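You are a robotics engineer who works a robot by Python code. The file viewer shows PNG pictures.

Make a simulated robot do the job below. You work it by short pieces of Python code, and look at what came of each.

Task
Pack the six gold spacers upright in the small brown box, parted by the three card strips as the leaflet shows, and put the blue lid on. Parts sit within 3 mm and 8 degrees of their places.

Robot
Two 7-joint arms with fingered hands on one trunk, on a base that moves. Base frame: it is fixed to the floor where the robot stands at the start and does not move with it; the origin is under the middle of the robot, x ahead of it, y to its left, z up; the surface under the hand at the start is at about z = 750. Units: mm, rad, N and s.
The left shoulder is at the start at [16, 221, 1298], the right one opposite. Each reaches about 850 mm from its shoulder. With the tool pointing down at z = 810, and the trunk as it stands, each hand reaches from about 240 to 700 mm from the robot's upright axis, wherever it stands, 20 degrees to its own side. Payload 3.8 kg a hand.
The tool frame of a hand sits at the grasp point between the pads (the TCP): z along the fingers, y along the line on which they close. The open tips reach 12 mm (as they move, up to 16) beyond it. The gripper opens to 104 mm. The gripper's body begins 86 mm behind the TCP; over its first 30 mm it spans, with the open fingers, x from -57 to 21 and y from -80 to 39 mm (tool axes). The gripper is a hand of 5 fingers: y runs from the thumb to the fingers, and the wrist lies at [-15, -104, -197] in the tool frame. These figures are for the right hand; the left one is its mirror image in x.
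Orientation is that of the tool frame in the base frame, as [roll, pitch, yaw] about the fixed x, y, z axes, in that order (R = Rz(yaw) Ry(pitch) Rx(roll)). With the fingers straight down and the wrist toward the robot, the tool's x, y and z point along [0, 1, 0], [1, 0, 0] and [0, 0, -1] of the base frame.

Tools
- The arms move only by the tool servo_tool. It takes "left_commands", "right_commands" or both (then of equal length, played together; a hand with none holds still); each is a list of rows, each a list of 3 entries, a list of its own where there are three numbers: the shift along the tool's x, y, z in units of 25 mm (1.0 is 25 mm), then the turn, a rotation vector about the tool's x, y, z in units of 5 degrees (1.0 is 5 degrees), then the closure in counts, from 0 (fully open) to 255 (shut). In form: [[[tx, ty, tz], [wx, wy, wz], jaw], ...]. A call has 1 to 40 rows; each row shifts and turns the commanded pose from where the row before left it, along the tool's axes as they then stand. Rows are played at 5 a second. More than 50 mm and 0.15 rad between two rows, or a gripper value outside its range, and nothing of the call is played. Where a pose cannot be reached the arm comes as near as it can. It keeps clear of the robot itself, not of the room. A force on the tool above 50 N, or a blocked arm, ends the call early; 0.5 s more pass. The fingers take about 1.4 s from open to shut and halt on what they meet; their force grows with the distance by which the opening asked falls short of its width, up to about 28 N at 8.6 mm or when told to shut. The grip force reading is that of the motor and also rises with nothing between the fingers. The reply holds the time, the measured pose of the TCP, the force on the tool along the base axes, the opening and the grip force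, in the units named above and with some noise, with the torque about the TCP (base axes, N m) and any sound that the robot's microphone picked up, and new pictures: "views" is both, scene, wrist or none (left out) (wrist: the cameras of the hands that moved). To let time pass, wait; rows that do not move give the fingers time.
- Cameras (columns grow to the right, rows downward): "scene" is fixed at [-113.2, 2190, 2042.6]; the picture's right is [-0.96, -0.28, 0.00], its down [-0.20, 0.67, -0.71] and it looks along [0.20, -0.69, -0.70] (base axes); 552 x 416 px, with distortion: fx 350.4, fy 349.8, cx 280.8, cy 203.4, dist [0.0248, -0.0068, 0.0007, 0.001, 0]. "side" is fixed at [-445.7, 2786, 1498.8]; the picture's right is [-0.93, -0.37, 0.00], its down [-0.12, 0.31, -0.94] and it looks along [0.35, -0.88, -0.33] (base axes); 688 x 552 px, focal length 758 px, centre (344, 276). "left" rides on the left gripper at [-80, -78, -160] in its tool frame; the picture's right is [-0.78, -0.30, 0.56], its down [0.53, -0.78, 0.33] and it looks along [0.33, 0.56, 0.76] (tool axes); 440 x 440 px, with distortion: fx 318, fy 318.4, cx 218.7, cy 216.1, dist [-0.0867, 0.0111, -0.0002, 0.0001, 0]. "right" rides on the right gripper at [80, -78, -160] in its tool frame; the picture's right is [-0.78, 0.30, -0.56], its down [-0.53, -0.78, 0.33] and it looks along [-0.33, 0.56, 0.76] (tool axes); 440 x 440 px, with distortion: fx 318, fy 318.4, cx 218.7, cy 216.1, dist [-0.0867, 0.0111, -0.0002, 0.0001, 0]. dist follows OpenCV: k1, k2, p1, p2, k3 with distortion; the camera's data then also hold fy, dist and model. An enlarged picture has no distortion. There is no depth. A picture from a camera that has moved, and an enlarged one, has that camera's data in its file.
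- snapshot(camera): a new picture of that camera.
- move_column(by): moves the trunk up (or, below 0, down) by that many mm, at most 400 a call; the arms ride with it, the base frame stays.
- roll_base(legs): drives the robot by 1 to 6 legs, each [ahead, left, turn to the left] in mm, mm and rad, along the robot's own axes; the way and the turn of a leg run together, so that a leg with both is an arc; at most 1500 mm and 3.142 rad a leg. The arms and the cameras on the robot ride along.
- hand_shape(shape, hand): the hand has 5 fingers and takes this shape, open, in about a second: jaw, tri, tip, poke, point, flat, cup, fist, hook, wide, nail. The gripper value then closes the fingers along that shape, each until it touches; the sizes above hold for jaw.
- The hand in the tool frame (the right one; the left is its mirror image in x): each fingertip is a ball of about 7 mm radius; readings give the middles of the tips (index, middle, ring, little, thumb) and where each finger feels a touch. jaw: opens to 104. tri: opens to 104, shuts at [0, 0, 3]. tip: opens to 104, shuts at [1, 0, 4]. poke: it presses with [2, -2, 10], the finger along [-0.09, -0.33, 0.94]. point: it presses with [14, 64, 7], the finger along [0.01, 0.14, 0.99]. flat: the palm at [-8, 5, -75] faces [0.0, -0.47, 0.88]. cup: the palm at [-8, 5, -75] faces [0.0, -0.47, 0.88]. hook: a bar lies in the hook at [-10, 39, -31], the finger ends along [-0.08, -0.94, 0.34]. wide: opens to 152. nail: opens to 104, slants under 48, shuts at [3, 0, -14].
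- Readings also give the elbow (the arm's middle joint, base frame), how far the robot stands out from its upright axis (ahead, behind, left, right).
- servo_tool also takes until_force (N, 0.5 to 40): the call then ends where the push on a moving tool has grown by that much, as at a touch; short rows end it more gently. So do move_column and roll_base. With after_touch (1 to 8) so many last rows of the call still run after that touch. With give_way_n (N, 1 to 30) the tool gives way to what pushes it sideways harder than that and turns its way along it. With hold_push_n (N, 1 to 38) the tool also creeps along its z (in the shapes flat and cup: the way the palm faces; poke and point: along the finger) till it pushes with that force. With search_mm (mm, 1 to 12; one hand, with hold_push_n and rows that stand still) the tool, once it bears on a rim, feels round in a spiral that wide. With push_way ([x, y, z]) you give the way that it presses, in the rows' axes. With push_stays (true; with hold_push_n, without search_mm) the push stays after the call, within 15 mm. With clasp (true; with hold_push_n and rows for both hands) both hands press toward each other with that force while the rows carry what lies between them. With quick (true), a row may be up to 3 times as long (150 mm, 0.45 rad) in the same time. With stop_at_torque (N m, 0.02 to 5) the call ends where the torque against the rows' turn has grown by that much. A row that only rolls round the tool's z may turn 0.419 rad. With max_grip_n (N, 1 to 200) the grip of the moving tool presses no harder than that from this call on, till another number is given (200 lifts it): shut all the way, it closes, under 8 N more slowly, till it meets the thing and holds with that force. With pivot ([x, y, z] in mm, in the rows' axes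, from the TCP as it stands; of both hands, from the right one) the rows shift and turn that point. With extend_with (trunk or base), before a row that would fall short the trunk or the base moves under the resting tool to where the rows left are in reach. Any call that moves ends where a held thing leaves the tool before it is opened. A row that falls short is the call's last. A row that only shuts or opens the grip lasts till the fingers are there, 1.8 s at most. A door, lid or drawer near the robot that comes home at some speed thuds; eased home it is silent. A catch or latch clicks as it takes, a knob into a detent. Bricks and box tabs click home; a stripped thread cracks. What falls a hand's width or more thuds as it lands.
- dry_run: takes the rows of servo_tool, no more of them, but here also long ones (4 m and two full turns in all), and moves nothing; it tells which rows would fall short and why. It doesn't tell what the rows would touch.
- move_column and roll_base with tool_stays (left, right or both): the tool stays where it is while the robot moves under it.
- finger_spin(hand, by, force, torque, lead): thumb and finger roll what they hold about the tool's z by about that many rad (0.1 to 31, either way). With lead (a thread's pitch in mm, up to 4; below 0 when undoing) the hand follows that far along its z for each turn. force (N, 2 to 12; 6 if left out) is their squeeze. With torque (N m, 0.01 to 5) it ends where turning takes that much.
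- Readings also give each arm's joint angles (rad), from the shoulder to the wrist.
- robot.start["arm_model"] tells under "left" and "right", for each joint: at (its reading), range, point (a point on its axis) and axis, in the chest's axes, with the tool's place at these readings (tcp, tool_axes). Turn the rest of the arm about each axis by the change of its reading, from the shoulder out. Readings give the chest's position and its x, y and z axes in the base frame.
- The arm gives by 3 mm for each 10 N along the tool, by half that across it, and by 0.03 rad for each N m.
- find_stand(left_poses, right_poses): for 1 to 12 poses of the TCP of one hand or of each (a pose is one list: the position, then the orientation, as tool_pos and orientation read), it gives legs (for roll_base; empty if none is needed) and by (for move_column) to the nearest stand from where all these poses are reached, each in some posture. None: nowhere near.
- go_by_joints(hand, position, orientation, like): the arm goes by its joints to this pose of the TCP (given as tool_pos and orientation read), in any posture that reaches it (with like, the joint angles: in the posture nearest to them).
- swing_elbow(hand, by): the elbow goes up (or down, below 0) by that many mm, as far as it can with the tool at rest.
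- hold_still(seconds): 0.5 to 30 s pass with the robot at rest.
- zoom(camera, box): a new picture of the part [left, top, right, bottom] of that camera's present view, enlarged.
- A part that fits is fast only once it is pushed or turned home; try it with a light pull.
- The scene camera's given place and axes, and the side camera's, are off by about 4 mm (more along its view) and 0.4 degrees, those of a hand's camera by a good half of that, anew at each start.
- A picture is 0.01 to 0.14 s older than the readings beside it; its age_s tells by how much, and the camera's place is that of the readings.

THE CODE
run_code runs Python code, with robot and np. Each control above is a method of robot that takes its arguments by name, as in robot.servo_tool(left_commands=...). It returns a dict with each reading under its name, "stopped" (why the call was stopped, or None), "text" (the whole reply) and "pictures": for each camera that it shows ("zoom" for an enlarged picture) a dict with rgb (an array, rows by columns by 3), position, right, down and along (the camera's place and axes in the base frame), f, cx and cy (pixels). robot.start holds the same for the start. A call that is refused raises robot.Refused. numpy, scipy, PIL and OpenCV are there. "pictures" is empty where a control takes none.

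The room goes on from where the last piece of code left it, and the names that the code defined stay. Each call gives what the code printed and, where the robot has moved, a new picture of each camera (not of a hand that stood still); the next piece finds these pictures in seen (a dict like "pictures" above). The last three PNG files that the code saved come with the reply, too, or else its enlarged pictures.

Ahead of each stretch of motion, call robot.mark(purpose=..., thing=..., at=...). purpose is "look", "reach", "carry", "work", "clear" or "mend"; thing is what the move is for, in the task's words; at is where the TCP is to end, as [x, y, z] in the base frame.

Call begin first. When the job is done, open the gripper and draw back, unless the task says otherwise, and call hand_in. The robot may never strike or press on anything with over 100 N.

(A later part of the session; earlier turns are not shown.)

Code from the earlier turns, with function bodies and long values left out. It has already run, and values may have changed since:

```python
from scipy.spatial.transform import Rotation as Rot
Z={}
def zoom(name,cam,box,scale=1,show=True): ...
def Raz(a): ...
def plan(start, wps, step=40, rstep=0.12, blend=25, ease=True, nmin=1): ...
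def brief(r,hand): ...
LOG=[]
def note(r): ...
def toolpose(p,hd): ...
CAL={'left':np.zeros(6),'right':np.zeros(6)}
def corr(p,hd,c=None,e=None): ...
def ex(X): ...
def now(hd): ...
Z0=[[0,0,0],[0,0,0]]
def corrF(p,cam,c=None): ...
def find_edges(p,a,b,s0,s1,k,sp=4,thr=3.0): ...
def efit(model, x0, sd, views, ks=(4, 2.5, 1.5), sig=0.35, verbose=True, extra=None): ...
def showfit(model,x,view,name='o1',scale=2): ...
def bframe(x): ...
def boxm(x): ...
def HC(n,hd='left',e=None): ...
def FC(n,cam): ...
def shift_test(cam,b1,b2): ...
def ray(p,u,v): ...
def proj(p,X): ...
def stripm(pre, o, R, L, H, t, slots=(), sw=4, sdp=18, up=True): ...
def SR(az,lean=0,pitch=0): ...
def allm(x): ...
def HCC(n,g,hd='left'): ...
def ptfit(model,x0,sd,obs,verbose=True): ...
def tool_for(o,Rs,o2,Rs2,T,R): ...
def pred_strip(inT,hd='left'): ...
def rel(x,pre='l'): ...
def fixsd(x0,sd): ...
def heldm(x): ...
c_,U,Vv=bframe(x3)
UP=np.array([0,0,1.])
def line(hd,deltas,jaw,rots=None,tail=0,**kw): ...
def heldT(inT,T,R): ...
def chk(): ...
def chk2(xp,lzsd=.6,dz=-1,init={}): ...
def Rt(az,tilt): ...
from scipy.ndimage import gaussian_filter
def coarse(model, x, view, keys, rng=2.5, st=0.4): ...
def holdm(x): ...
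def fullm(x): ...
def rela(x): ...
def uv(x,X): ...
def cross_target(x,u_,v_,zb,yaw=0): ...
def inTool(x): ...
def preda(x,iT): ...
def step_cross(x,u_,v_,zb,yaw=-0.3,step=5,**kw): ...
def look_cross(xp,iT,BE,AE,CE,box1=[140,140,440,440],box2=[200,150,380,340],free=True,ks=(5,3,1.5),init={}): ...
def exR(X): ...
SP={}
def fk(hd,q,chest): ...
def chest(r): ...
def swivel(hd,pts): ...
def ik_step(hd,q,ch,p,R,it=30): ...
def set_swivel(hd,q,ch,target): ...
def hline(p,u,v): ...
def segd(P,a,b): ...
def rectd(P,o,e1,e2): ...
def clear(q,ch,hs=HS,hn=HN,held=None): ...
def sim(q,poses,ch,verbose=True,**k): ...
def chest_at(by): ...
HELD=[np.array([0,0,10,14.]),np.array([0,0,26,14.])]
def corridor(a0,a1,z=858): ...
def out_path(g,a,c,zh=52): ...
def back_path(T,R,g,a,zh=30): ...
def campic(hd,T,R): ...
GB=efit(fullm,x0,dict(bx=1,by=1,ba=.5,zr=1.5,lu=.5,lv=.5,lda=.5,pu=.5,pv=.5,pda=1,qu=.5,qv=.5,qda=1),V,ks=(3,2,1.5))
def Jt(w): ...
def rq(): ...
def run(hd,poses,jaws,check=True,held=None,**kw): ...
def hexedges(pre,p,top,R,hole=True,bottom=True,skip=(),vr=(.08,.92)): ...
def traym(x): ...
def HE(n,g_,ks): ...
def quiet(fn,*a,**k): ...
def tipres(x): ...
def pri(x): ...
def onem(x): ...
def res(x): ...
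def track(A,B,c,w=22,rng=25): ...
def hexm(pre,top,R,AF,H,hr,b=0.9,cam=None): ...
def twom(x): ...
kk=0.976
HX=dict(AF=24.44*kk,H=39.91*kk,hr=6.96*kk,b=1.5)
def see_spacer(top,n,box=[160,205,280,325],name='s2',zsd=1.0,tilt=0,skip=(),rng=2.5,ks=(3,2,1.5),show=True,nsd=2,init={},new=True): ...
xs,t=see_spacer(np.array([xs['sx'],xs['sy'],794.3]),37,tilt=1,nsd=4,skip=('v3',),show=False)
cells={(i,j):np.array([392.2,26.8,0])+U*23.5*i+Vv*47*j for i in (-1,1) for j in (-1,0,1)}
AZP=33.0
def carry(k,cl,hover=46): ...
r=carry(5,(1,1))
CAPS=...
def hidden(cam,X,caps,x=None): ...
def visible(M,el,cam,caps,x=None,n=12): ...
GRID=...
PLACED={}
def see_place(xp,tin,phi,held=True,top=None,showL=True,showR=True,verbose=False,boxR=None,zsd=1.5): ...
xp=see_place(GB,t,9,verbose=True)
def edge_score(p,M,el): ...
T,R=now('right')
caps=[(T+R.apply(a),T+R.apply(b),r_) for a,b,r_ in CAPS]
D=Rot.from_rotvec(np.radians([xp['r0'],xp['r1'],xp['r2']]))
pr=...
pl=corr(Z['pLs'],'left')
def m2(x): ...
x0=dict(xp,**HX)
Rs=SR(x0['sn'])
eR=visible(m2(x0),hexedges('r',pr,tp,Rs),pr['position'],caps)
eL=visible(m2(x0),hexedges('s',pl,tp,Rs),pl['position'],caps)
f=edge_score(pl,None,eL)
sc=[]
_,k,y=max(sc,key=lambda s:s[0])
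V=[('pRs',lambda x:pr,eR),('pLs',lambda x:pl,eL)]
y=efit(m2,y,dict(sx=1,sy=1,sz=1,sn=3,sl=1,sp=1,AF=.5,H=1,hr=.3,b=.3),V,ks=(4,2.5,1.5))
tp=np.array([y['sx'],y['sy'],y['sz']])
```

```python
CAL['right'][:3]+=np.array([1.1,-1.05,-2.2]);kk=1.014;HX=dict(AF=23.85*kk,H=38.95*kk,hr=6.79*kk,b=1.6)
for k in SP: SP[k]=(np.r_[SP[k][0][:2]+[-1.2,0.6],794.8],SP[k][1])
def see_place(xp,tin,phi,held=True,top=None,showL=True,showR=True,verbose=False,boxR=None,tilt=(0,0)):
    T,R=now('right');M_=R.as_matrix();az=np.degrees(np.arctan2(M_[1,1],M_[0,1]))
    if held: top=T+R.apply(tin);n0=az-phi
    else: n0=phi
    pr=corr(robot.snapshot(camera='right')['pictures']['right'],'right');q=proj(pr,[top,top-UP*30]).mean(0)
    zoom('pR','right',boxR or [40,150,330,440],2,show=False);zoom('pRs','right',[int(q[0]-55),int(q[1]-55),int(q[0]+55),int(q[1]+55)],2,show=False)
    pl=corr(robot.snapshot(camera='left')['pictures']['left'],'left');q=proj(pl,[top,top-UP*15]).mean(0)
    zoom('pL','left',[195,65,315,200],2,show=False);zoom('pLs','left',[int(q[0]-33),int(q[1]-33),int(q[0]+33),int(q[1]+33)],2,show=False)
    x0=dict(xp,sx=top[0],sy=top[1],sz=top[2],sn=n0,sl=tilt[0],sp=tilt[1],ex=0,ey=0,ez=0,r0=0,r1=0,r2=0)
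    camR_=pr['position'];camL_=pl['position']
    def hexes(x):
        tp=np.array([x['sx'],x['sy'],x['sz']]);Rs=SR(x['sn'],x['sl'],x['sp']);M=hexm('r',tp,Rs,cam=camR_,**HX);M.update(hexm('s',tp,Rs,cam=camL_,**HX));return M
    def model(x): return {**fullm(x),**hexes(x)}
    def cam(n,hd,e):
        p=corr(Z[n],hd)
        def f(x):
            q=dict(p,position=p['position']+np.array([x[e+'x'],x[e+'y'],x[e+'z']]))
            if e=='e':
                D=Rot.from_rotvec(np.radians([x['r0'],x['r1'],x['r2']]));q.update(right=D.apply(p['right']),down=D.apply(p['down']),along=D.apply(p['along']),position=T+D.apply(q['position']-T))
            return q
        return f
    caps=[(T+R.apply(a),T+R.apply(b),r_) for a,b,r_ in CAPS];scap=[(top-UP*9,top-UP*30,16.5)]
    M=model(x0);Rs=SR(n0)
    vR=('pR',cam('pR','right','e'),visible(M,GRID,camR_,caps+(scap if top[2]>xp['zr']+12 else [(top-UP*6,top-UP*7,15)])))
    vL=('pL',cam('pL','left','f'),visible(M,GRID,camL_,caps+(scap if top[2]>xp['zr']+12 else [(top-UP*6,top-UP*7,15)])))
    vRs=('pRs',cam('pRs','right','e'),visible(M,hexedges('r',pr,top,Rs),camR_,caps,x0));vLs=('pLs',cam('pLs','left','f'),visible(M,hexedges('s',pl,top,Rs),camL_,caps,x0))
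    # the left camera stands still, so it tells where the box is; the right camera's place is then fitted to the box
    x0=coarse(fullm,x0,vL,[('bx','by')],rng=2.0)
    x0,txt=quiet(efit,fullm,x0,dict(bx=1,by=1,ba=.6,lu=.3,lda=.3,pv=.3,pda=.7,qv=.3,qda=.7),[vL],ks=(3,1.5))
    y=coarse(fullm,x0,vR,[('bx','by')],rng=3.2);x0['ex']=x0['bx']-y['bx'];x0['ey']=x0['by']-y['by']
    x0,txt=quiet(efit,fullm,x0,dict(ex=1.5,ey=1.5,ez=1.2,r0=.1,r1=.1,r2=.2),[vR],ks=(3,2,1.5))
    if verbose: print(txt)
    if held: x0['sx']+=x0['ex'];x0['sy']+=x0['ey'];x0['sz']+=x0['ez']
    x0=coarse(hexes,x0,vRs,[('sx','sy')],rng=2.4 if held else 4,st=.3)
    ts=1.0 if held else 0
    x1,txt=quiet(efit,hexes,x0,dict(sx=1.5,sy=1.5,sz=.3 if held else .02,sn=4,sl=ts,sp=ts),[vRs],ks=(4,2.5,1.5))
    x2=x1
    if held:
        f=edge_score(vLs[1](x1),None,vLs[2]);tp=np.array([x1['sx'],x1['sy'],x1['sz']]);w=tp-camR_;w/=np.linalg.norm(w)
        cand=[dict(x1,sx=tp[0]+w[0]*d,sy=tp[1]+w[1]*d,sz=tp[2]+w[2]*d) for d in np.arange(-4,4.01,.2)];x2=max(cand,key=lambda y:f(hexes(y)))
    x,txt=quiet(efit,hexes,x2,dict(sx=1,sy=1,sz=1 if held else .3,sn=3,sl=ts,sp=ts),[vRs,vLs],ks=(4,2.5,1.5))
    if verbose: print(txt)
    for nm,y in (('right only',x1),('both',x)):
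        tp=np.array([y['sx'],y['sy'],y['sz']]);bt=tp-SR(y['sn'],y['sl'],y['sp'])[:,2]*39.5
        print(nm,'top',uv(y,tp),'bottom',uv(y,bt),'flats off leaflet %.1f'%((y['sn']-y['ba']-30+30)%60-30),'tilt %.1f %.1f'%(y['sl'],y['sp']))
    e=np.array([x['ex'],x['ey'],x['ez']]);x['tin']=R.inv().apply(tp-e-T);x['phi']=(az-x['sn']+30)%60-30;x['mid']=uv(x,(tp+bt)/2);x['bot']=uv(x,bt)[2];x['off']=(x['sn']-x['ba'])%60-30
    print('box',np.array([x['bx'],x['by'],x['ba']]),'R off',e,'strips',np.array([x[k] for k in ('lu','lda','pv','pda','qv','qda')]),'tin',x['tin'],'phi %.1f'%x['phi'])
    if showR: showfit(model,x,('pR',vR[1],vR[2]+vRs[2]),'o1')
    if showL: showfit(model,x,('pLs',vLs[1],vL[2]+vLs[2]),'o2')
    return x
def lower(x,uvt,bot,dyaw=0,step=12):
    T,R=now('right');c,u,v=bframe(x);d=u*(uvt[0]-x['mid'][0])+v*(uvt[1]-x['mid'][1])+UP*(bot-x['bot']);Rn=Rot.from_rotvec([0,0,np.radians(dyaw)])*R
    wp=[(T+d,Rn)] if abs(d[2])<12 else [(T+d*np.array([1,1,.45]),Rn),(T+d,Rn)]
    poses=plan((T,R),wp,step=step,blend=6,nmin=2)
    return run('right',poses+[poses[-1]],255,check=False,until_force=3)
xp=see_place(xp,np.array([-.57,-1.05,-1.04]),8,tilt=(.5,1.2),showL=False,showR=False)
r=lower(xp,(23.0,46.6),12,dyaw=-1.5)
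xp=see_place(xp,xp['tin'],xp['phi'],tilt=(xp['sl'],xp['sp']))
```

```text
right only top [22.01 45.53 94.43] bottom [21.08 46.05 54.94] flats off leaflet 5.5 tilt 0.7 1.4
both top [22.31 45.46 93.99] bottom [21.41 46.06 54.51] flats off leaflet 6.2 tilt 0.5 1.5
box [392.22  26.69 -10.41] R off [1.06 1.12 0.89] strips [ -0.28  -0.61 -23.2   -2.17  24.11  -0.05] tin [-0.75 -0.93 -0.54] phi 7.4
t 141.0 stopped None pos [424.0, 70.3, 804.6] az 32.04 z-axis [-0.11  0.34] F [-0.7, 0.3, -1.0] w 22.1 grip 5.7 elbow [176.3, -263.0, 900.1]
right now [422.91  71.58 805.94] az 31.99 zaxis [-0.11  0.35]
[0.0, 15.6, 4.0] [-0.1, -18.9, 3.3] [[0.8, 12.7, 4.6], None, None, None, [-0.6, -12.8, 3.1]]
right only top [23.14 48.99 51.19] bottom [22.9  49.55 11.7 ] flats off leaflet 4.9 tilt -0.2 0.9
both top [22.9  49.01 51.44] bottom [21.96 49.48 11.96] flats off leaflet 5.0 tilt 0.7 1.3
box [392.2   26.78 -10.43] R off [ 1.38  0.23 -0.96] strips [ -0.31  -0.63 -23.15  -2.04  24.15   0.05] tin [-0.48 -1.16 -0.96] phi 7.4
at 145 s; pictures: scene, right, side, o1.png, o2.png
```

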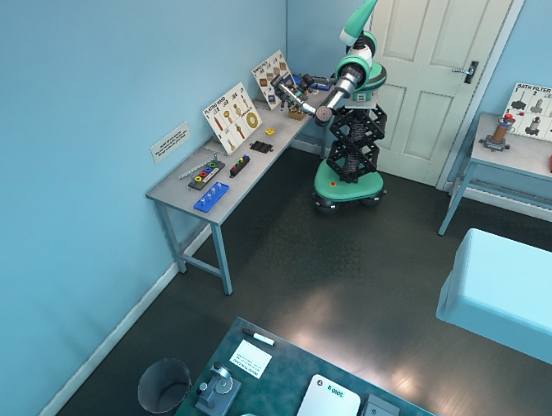

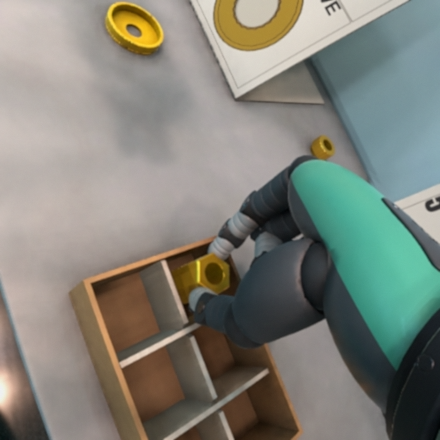

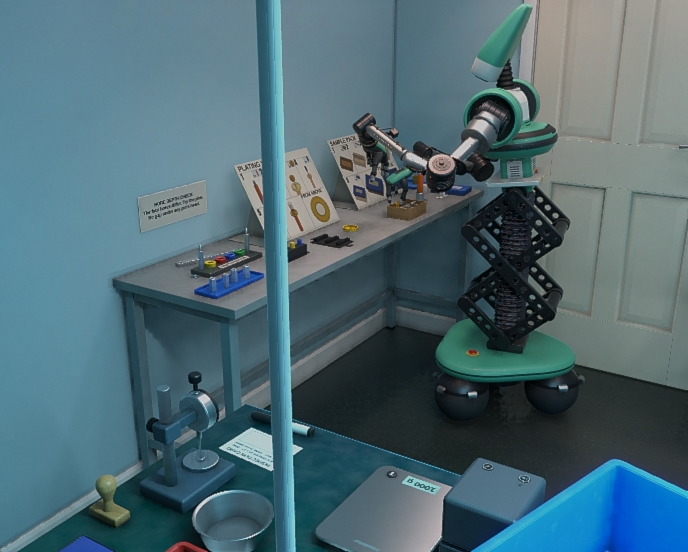

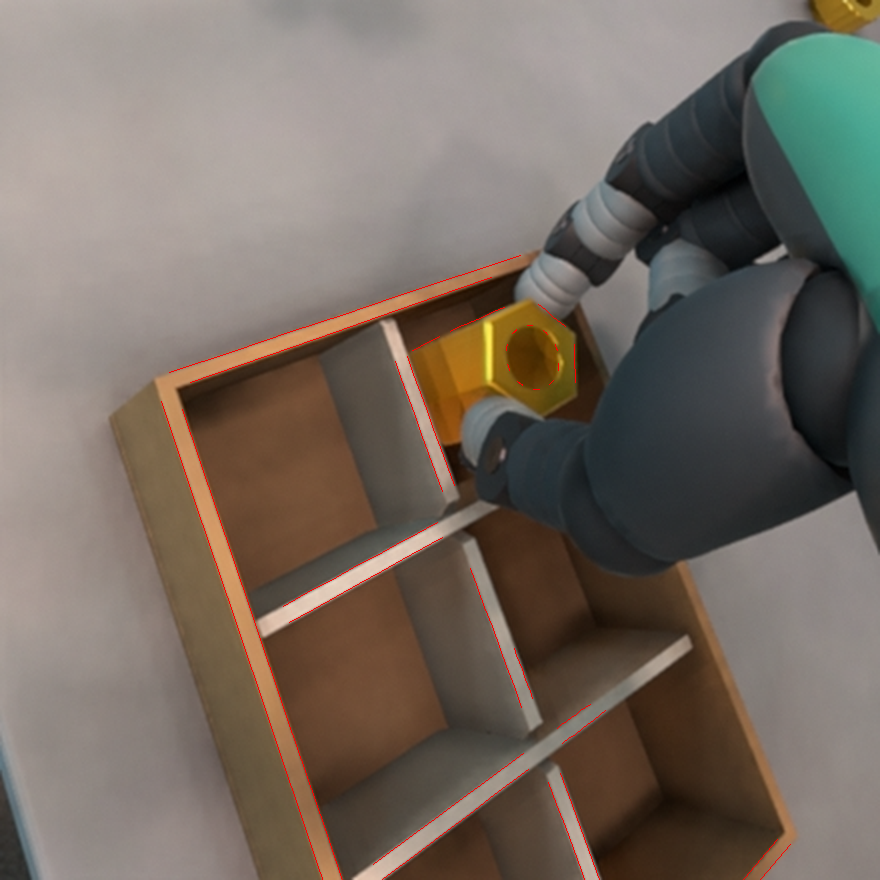

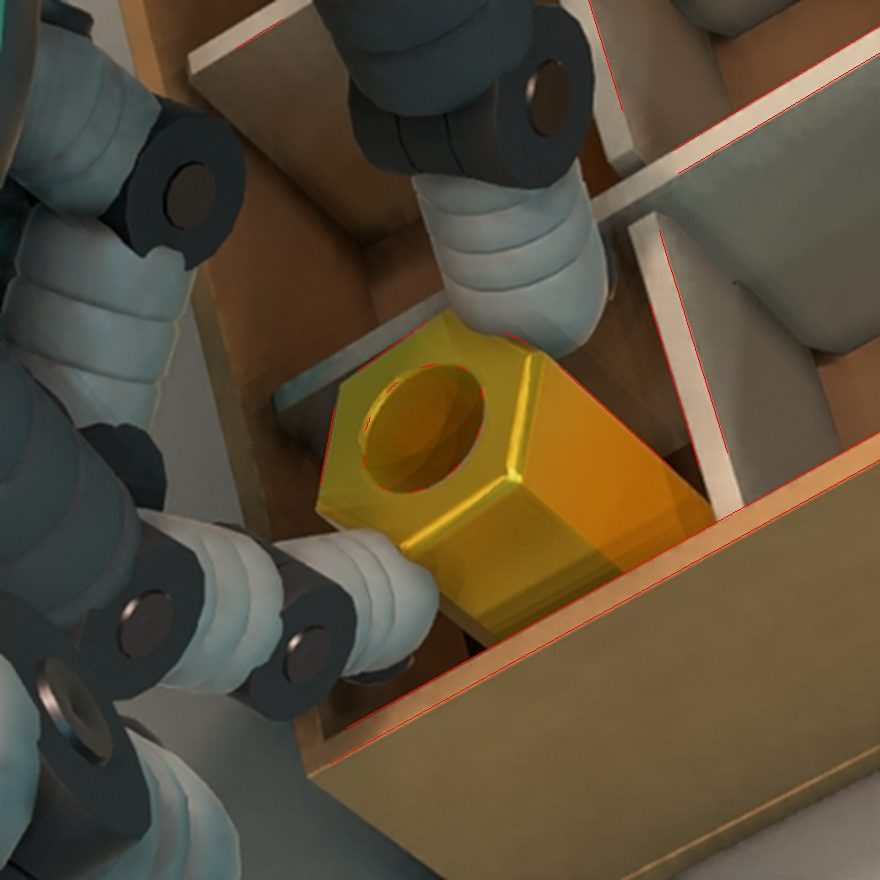

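```python
r=lower(xp,(23.0,46.5),7.8,dyaw=-0.7,step=3)
xp=see_place(xp,xp['tin'],xp['phi'],tilt=(xp['sl'],xp['sp']),showR=False)
zoom('pS','side',[392,185,428,215])
```

```text
t 148.9 stopped None pos [423.0, 66.9, 800.3] az 30.95 z-axis [-0.1   0.34] F [-0.6, 0.0, -1.1] w 22.1 grip 6.4 elbow [171.5, -268.6, 901.0]
right now [422.67  66.53 799.43] az 30.96 zaxis [-0.05  0.34]
[0.0, 15.6, 4.0] [-0.1, -18.9, 3.3] [[0.6, 11.9, 4.3], None, None, None, [-1.8, -12.8, 2.7]]
right only top [24.19 45.69 46.4 ] bottom [23.81 46.27  6.91] flats off leaflet 3.6 tilt -0.0 1.0
both top [24.12 45.69 46.41] bottom [23.22 46.21  6.93] flats off leaflet 3.9 tilt 0.7 1.4
box [392.2   26.68 -10.43] R off [2.3  1.7  0.45] strips [ -0.32  -0.64 -23.15  -2.04  24.16   0.07] tin [-0.42 -1.17 -1.22] phi 7.5
at 155 s; pictures: scene, right, side, o2.png, pS.png
```

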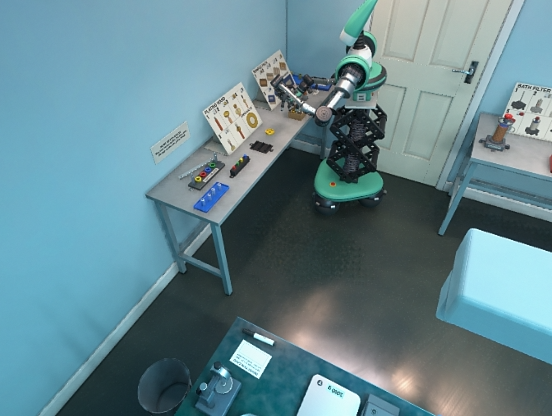

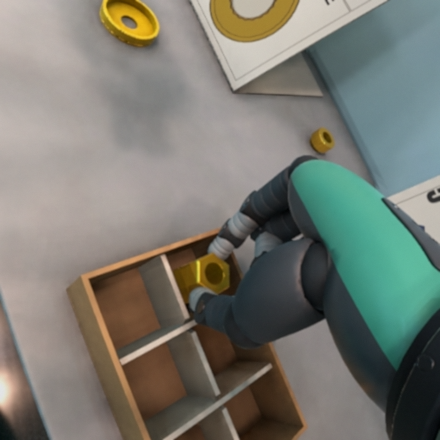

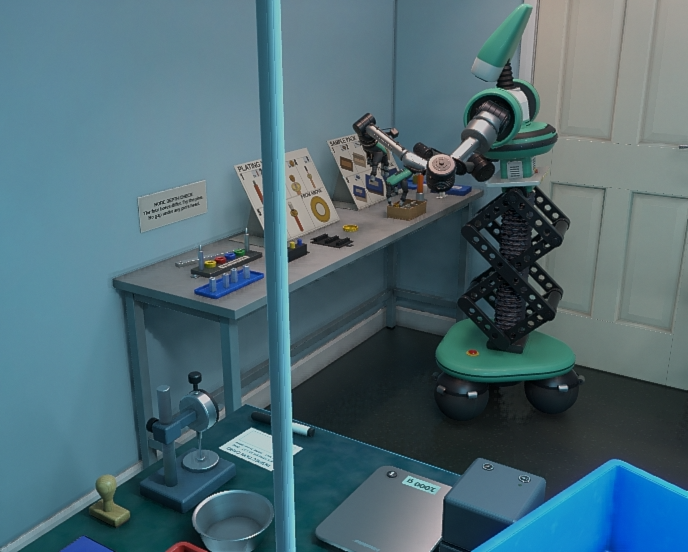

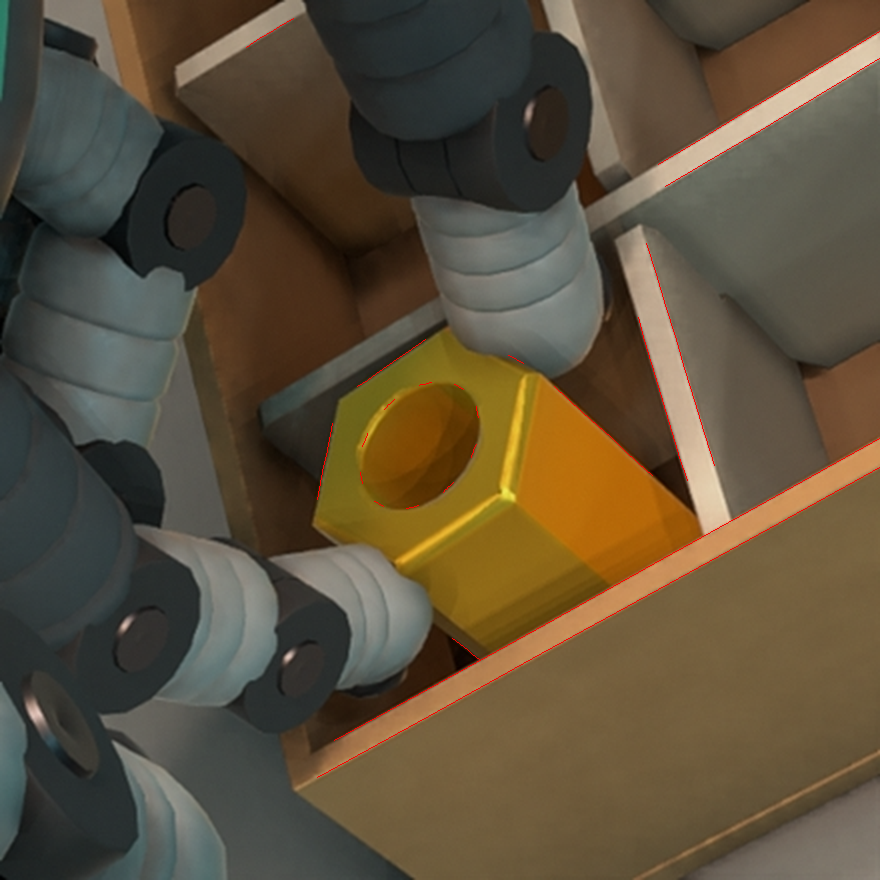

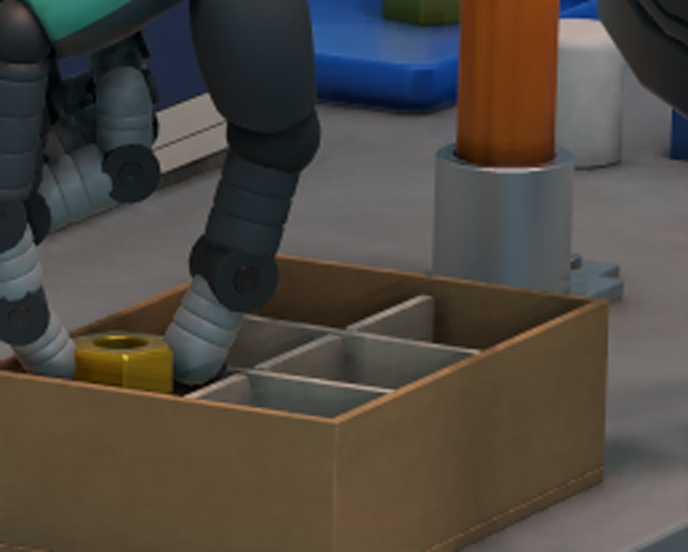

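```python
import inspect
zoom('a','right',[120,120,320,320]);zoom('b','left',[195,65,315,200]);
print(LOG[-1]['text'])
```

```text
t: 148.9
left_tool_pos: [426.4, 263.6, 946.3]
left_orientation: [-3.141, -0.005, -0.041]
left_ft_force: [-0.7, 0.0, 0.9]
left_ft_torque: [0.04, -0.02, -0.02]
left_gripper_width: 95.3
left_grip_force: 0.1
left_shape: tri
left_fingertips: [[-8.5, 58.5, 3.2], [8.4, 59.2, 2.3], [25.0, -6.7, -54.9], [35.9, -7.9, -61.6], [-0.6, -60.6, 0.5]]
left_joint angles: [0.593, 0.927, -0.194, 1.836, 1.679, -1.742, -1.052]
left_elbow: [153.1, 451.9, 1013.7]
right_tool_pos: [423.0, 66.9, 800.3]
right_orientation: [3.14, -0.006, 2.111]
right_ft_force: [-0.6, 0.0, -1.1]
right_ft_torque: [-0.01, -0.03, -0.01]
right_gripper_width: 22.1
right_grip_force: 6.4
right_shape: tip
right_fingertips: [[0.0, 15.6, 4.0], [-8.7, -3.1, -58.7], [-25.2, -4.5, -66.6], [-37.2, -6.5, -70.4], [-0.1, -18.9, 3.3]]
right_touch: [[0.6, 11.9, 4.3], -, -, -, [-1.8, -12.8, 2.7]]
right_joint angles: [0.518, 0.236, -0.92, 1.925, 0.187, -1.372, 0.482]
right_elbow: [171.5, -268.6, 901.0]
right joints allow a turn about the tool's z of: [1.047, -3.491]
trunk travel left (down, up): [-239.0, 218.0]
robot x, y, heading: [0.2, 0.1, 0.001]
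stands out: [495.0, 330.0, 528.0, 333.0]
chest position: [6.3, 0.5, 1165.9]
chest axes: [[0.9921, 0.0, -0.1256], [0.0, 1.0, -0.0001], [0.1256, 0.0001, 0.9921]]
at 158 s; pictures: a.png, b.png
```

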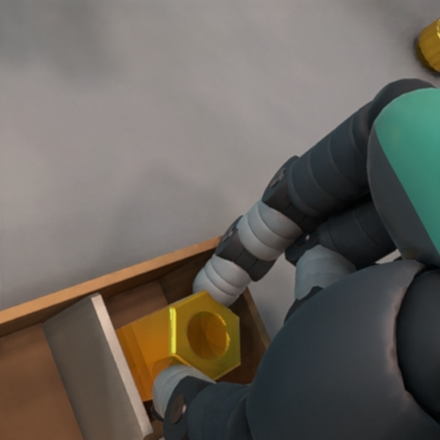

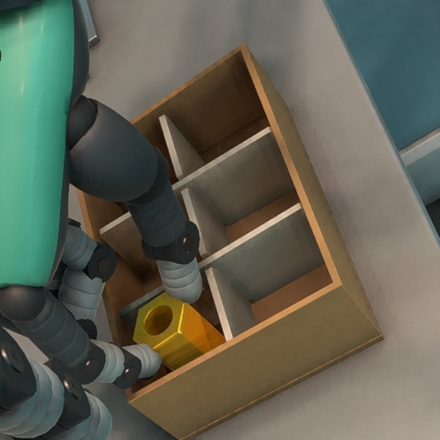

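```python
T,R=now('right')
robot.mark(purpose='clear',thing='gold spacer',at=(T+UP*46).round(1).tolist())
r=note(robot.servo_tool(right_commands=[Z0+[193.0]],views='none'));brief(r,'right');print(r['right_fingertips'][0],r['right_fingertips'][4],r.get('right_touch'));print([l for l in r['text'].split('\n') if 'sound' in l or 'hear' in l])
x1=see_place(xp,None,xp['sn'],held=False,top=np.array([xp['sx']-0.4,xp['sy']+0.3,xp['zr']-41.8+39.5]))
```

```text
t 161.1 stopped None pos [422.8, 66.8, 800.8] az 30.95 z-axis [-0.1   0.34] F [0.1, 0.5, 0.1] w 23.8 grip 0.1 elbow [172.5, -267.2, 900.2]
[0.1, 18.3, 4.4] [-0.1, -19.9, 3.1] None
[]
right only top [23.34 45.77 39.5 ] bottom [23.34 45.77  0.  ] flats off leaflet 9.2 tilt 0.0 0.0
both top [22.73 45.72 39.96] bottom [22.73 45.72  0.46] flats off leaflet 9.4 tilt 0.0 0.0
box [392.9   27.01 -10.87] R off [2.41 1.7  0.49] strips [ -0.34  -0.68 -23.14  -2.04  24.17   0.06] tin [-0.04 -1.27  5.78] phi 2.5
at 165 s; pictures: scene, right, side, o1.png, o2.png
```

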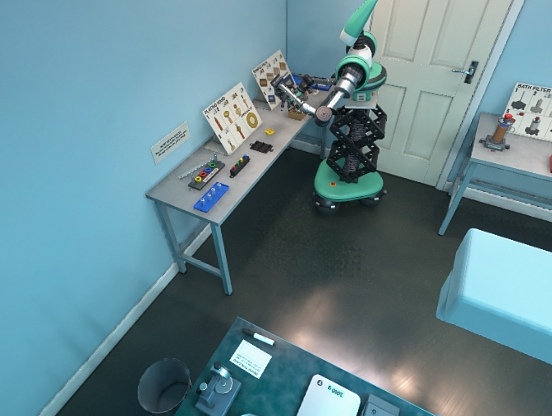

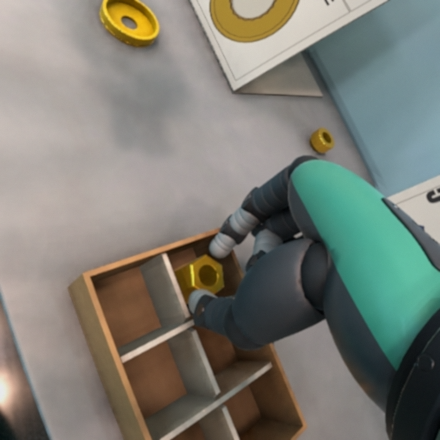

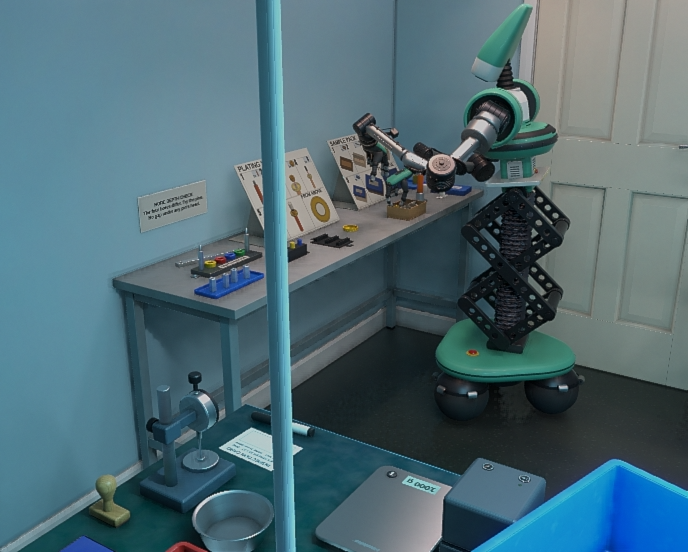

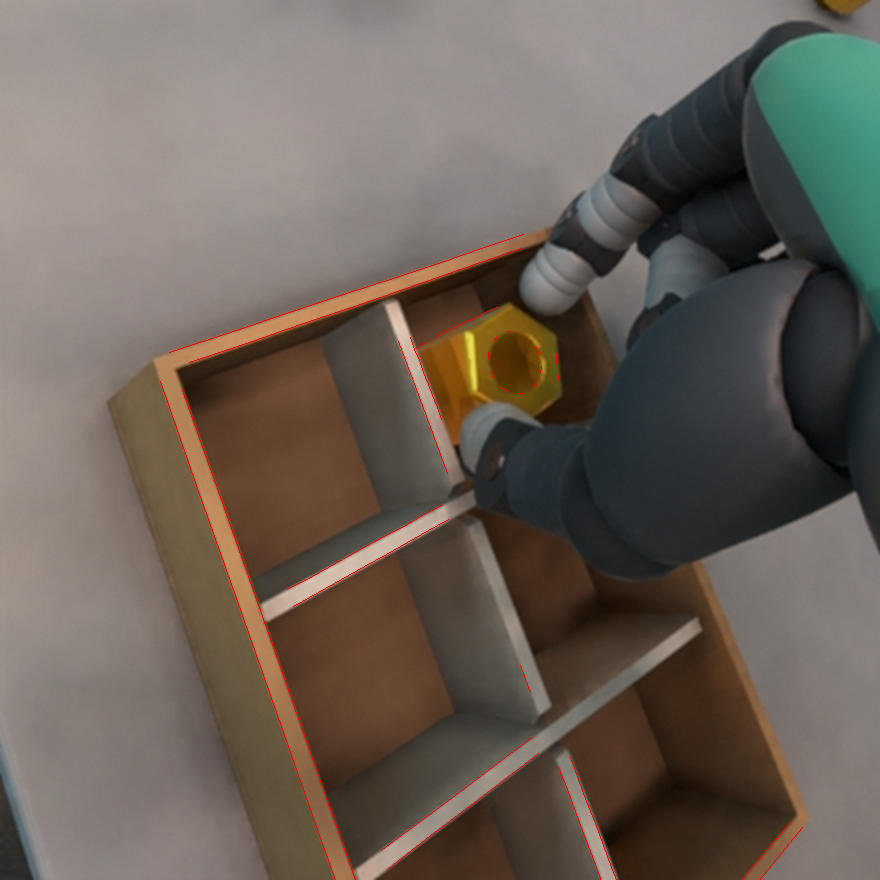

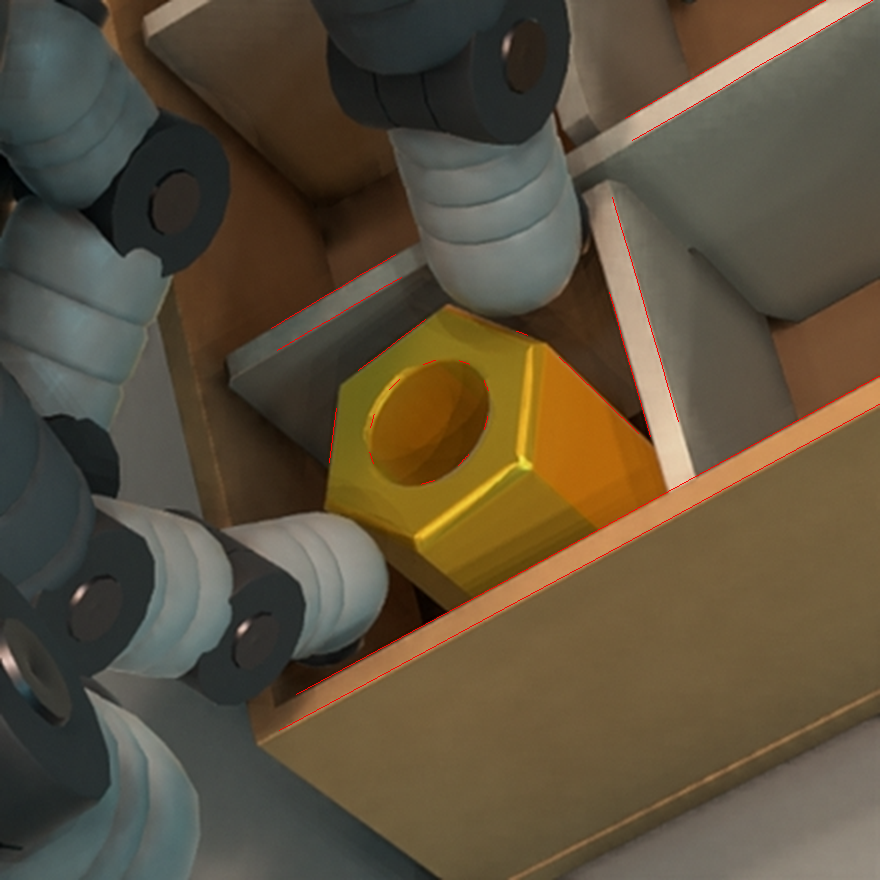

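```python
import cv2
zoom('b2','left',[195,65,315,200],show=False)
A=Z['b']['rgb'].astype(np.float32).mean(2);B=Z['b2']['rgb'].astype(np.float32).mean(2)
def shift(A,B,box,m=8):
    x0,y0,x1,y1=box
    t=A[y0:y1,x0:x1];s=B[y0-m:y1+m,x0-m:x1+m]
    c=cv2.matchTemplate(s,t,cv2.TM_CCOEFF_NORMED);_,mx,_,(i,j)=cv2.minMaxLoc(c)
    def sub(a,b,c_): return 0.5*(a-c_)/(a-2*b+c_)
    try: return round(i-m+sub(c[j,i-1],c[j,i],c[j,i+1]),2),round(j-m+sub(c[j-1,i],c[j,i],c[j+1,i]),2),round(mx,3)
    except: return i-m,j-m,mx
for nm,bx in dict(nearright=(220,25,270,75),nearleft=(310,260,400,355),farleft=(115,385,165,430),tableedge=(385,130,430,190)).items(): print(nm,shift(A,B,bx))
print(Z['b']['f'],np.linalg.norm(Z['b']['position']-np.array([392,27,796])))
zoom('c','left',[222,160,256,194],2)
zoom('d','right',[200,215,260,275],2)
```

```text
nearright (np.float32(0.07), np.float32(1.58), 0.993)
nearleft (np.float32(-2.14), np.float32(3.02), 0.992)
farleft (np.float32(-2.23), np.float32(1.68), 0.951)
tableedge (np.float32(-0.12), np.float32(0.06), 0.998)
1006.3 447.3945127066267
at 168 s; pictures: c.png, d.png
```

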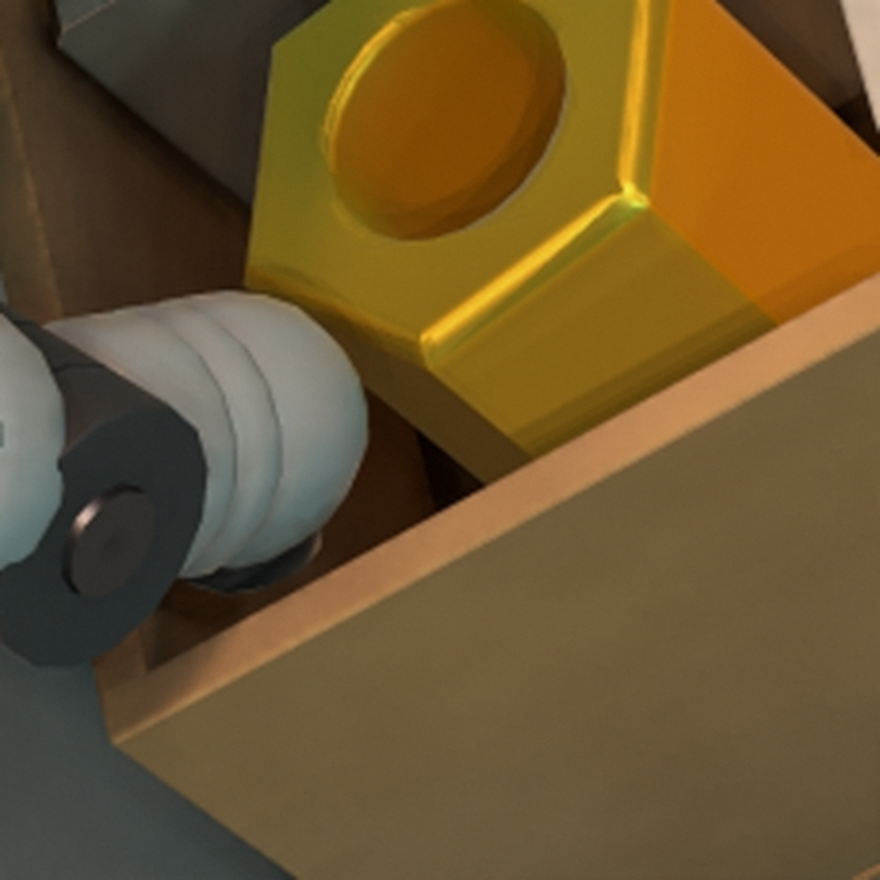

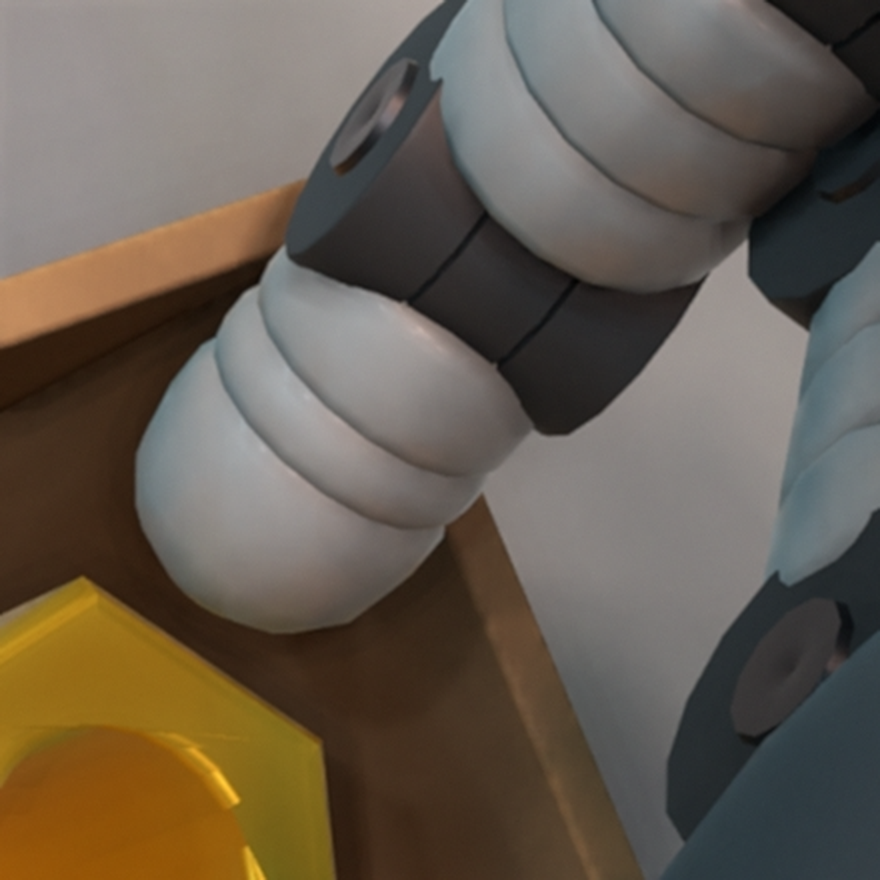

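```python
T,R=now('right')
robot.mark(purpose='mend',thing='gold spacer',at=(T-UP*0.8).round(1).tolist())
rows=[[[0,0,0.8/25],[0,0,0],255.0],Z0+[255.0]]
r=note(robot.servo_tool(right_commands=rows,max_grip_n=3,views='none'));brief(r,'right');print(r['right_fingertips'][0],r['right_fingertips'][4],r.get('right_touch'))
x2=see_place(x1,None,x1['sn'],held=False,top=np.array([x1['sx'],x1['sy'],x1['zr']-41.8+39.5]))
```

```text
t 171.9 stopped None pos [424.8, 67.9, 801.2] az 30.95 z-axis [-0.1   0.34] F [-1.1, -1.3, 3.3] w 13.8 grip 3.0 elbow [172.5, -267.2, 900.2]
[1.5, 14.7, 3.9] [0.5, -16.5, 3.1] [[1.3, 12.2, 8.0], None, None, None, [0.3, -12.2, 7.6]]
right only top [23.6  46.08 39.5 ] bottom [23.6  46.08 -0.  ] flats off leaflet 8.1 tilt 0.0 0.0
both top [23.05 45.95 39.94] bottom [23.05 45.95  0.44] flats off leaflet 9.2 tilt 0.0 0.0
box [392.99  27.22 -10.87] R off [1.81 1.96 0.35] strips [ -0.35  -0.68 -23.15  -2.05  24.17   0.06] tin [ 0.01 -0.81  6.51] phi 2.6
at 176 s; pictures: scene, right, side, o1.png, o2.png
```

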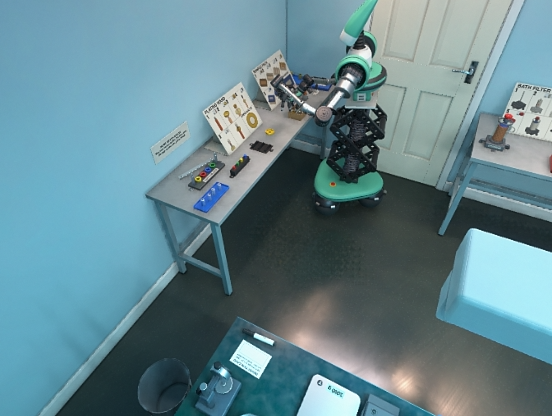

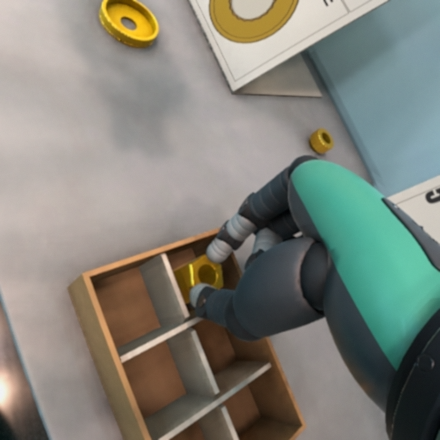

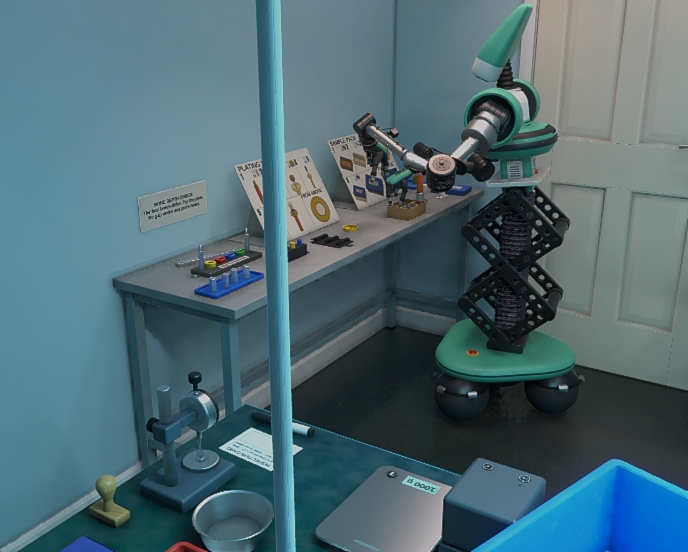

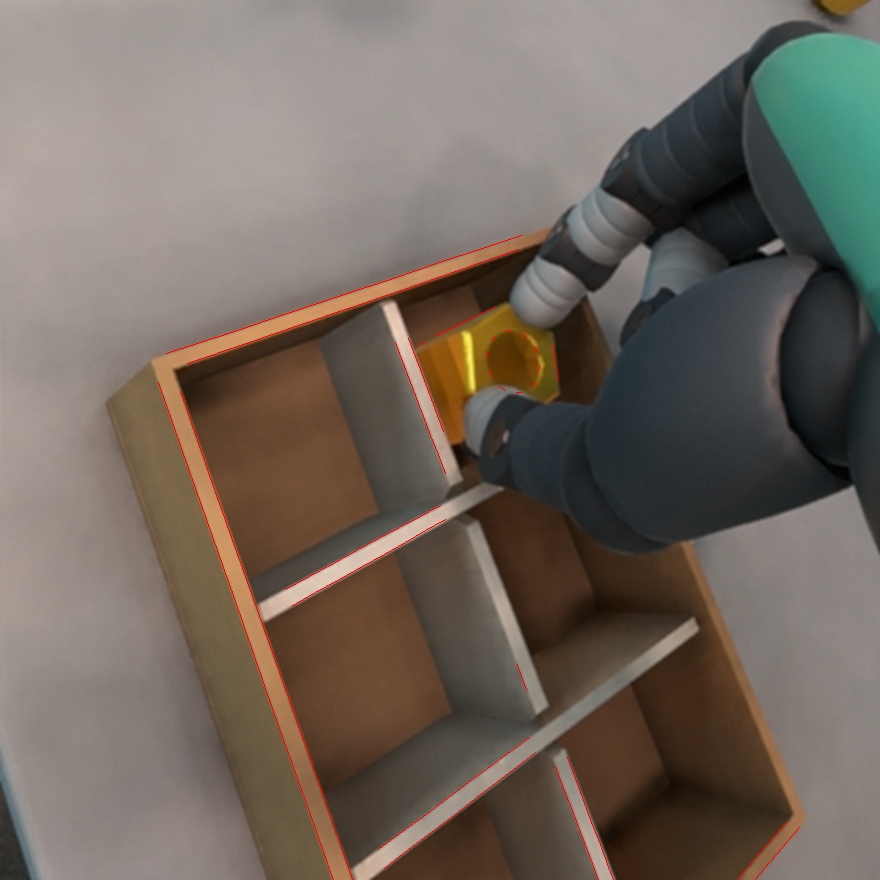

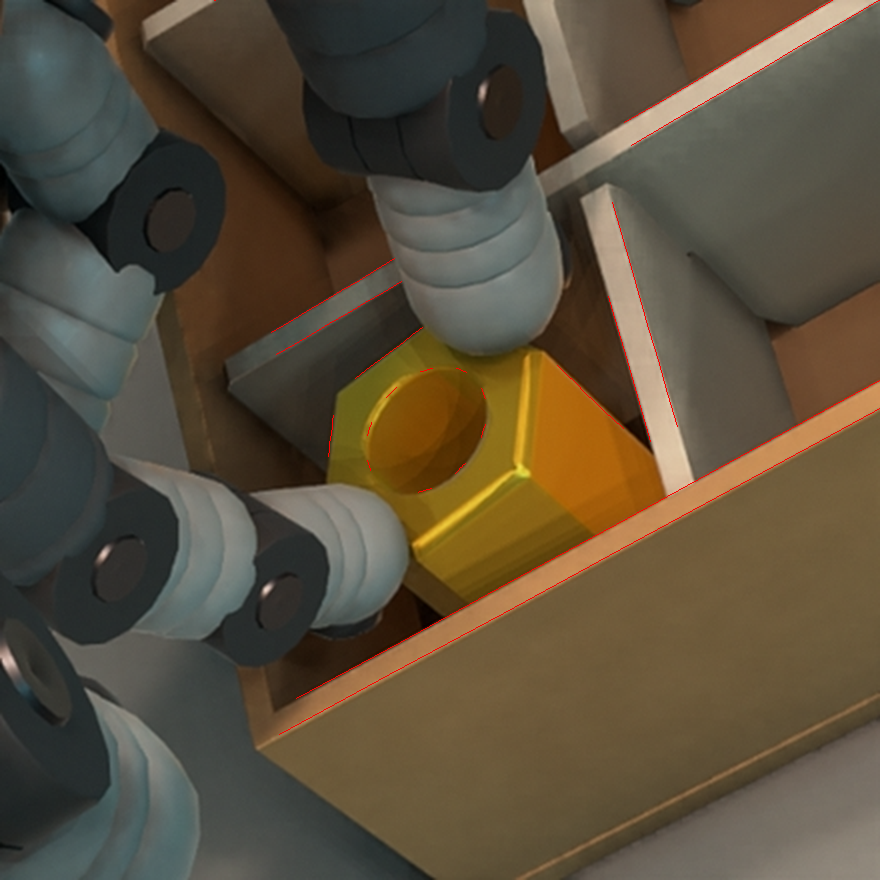

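```python
rows=[[[0,0,0],[0,0,w/5],255.0] for w in (3,4,3)]+[Z0+[255.0]]
r=note(robot.servo_tool(right_commands=rows,pivot=[0.3,-0.9,6],views='none'));brief(r,'right');print(r['right_fingertips'][0],r['right_fingertips'][4],r.get('right_touch'))
x3=see_place(x2,None,x2['sn']-7,held=False,top=np.array([x2['sx'],x2['sy'],x2['zr']-41.8+39.5]))
```

```text
t 178.6 stopped None pos [424.4, 68.5, 801.1] az 21.04 z-axis [0.09 0.03] F [0.5, 0.5, 3.4] w 13.7 grip 3.0 elbow [166.6, -249.5, 895.6]
[1.5, 14.7, 3.9] [0.6, -13.9, 3.1] [[1.8, 11.8, 8.5], None, None, None, [-0.1, -10.8, 8.0]]
right only top [24.18 47.11 39.5 ] bottom [24.18 47.11  0.  ] flats off leaflet 6.6 tilt 0.0 0.0
both top [23.7  47.17 40.01] bottom [23.7  47.17  0.51] flats off leaflet 6.5 tilt 0.0 0.0
box [392.94  27.15 -10.88] R off [ 2.11  1.31 -0.83] strips [ -0.36  -0.7  -23.13  -2.04  24.16   0.05] tin [ 0.32 -0.01  7.32] phi -4.7
at 182 s; pictures: scene, right, side, o1.png, o2.png
```

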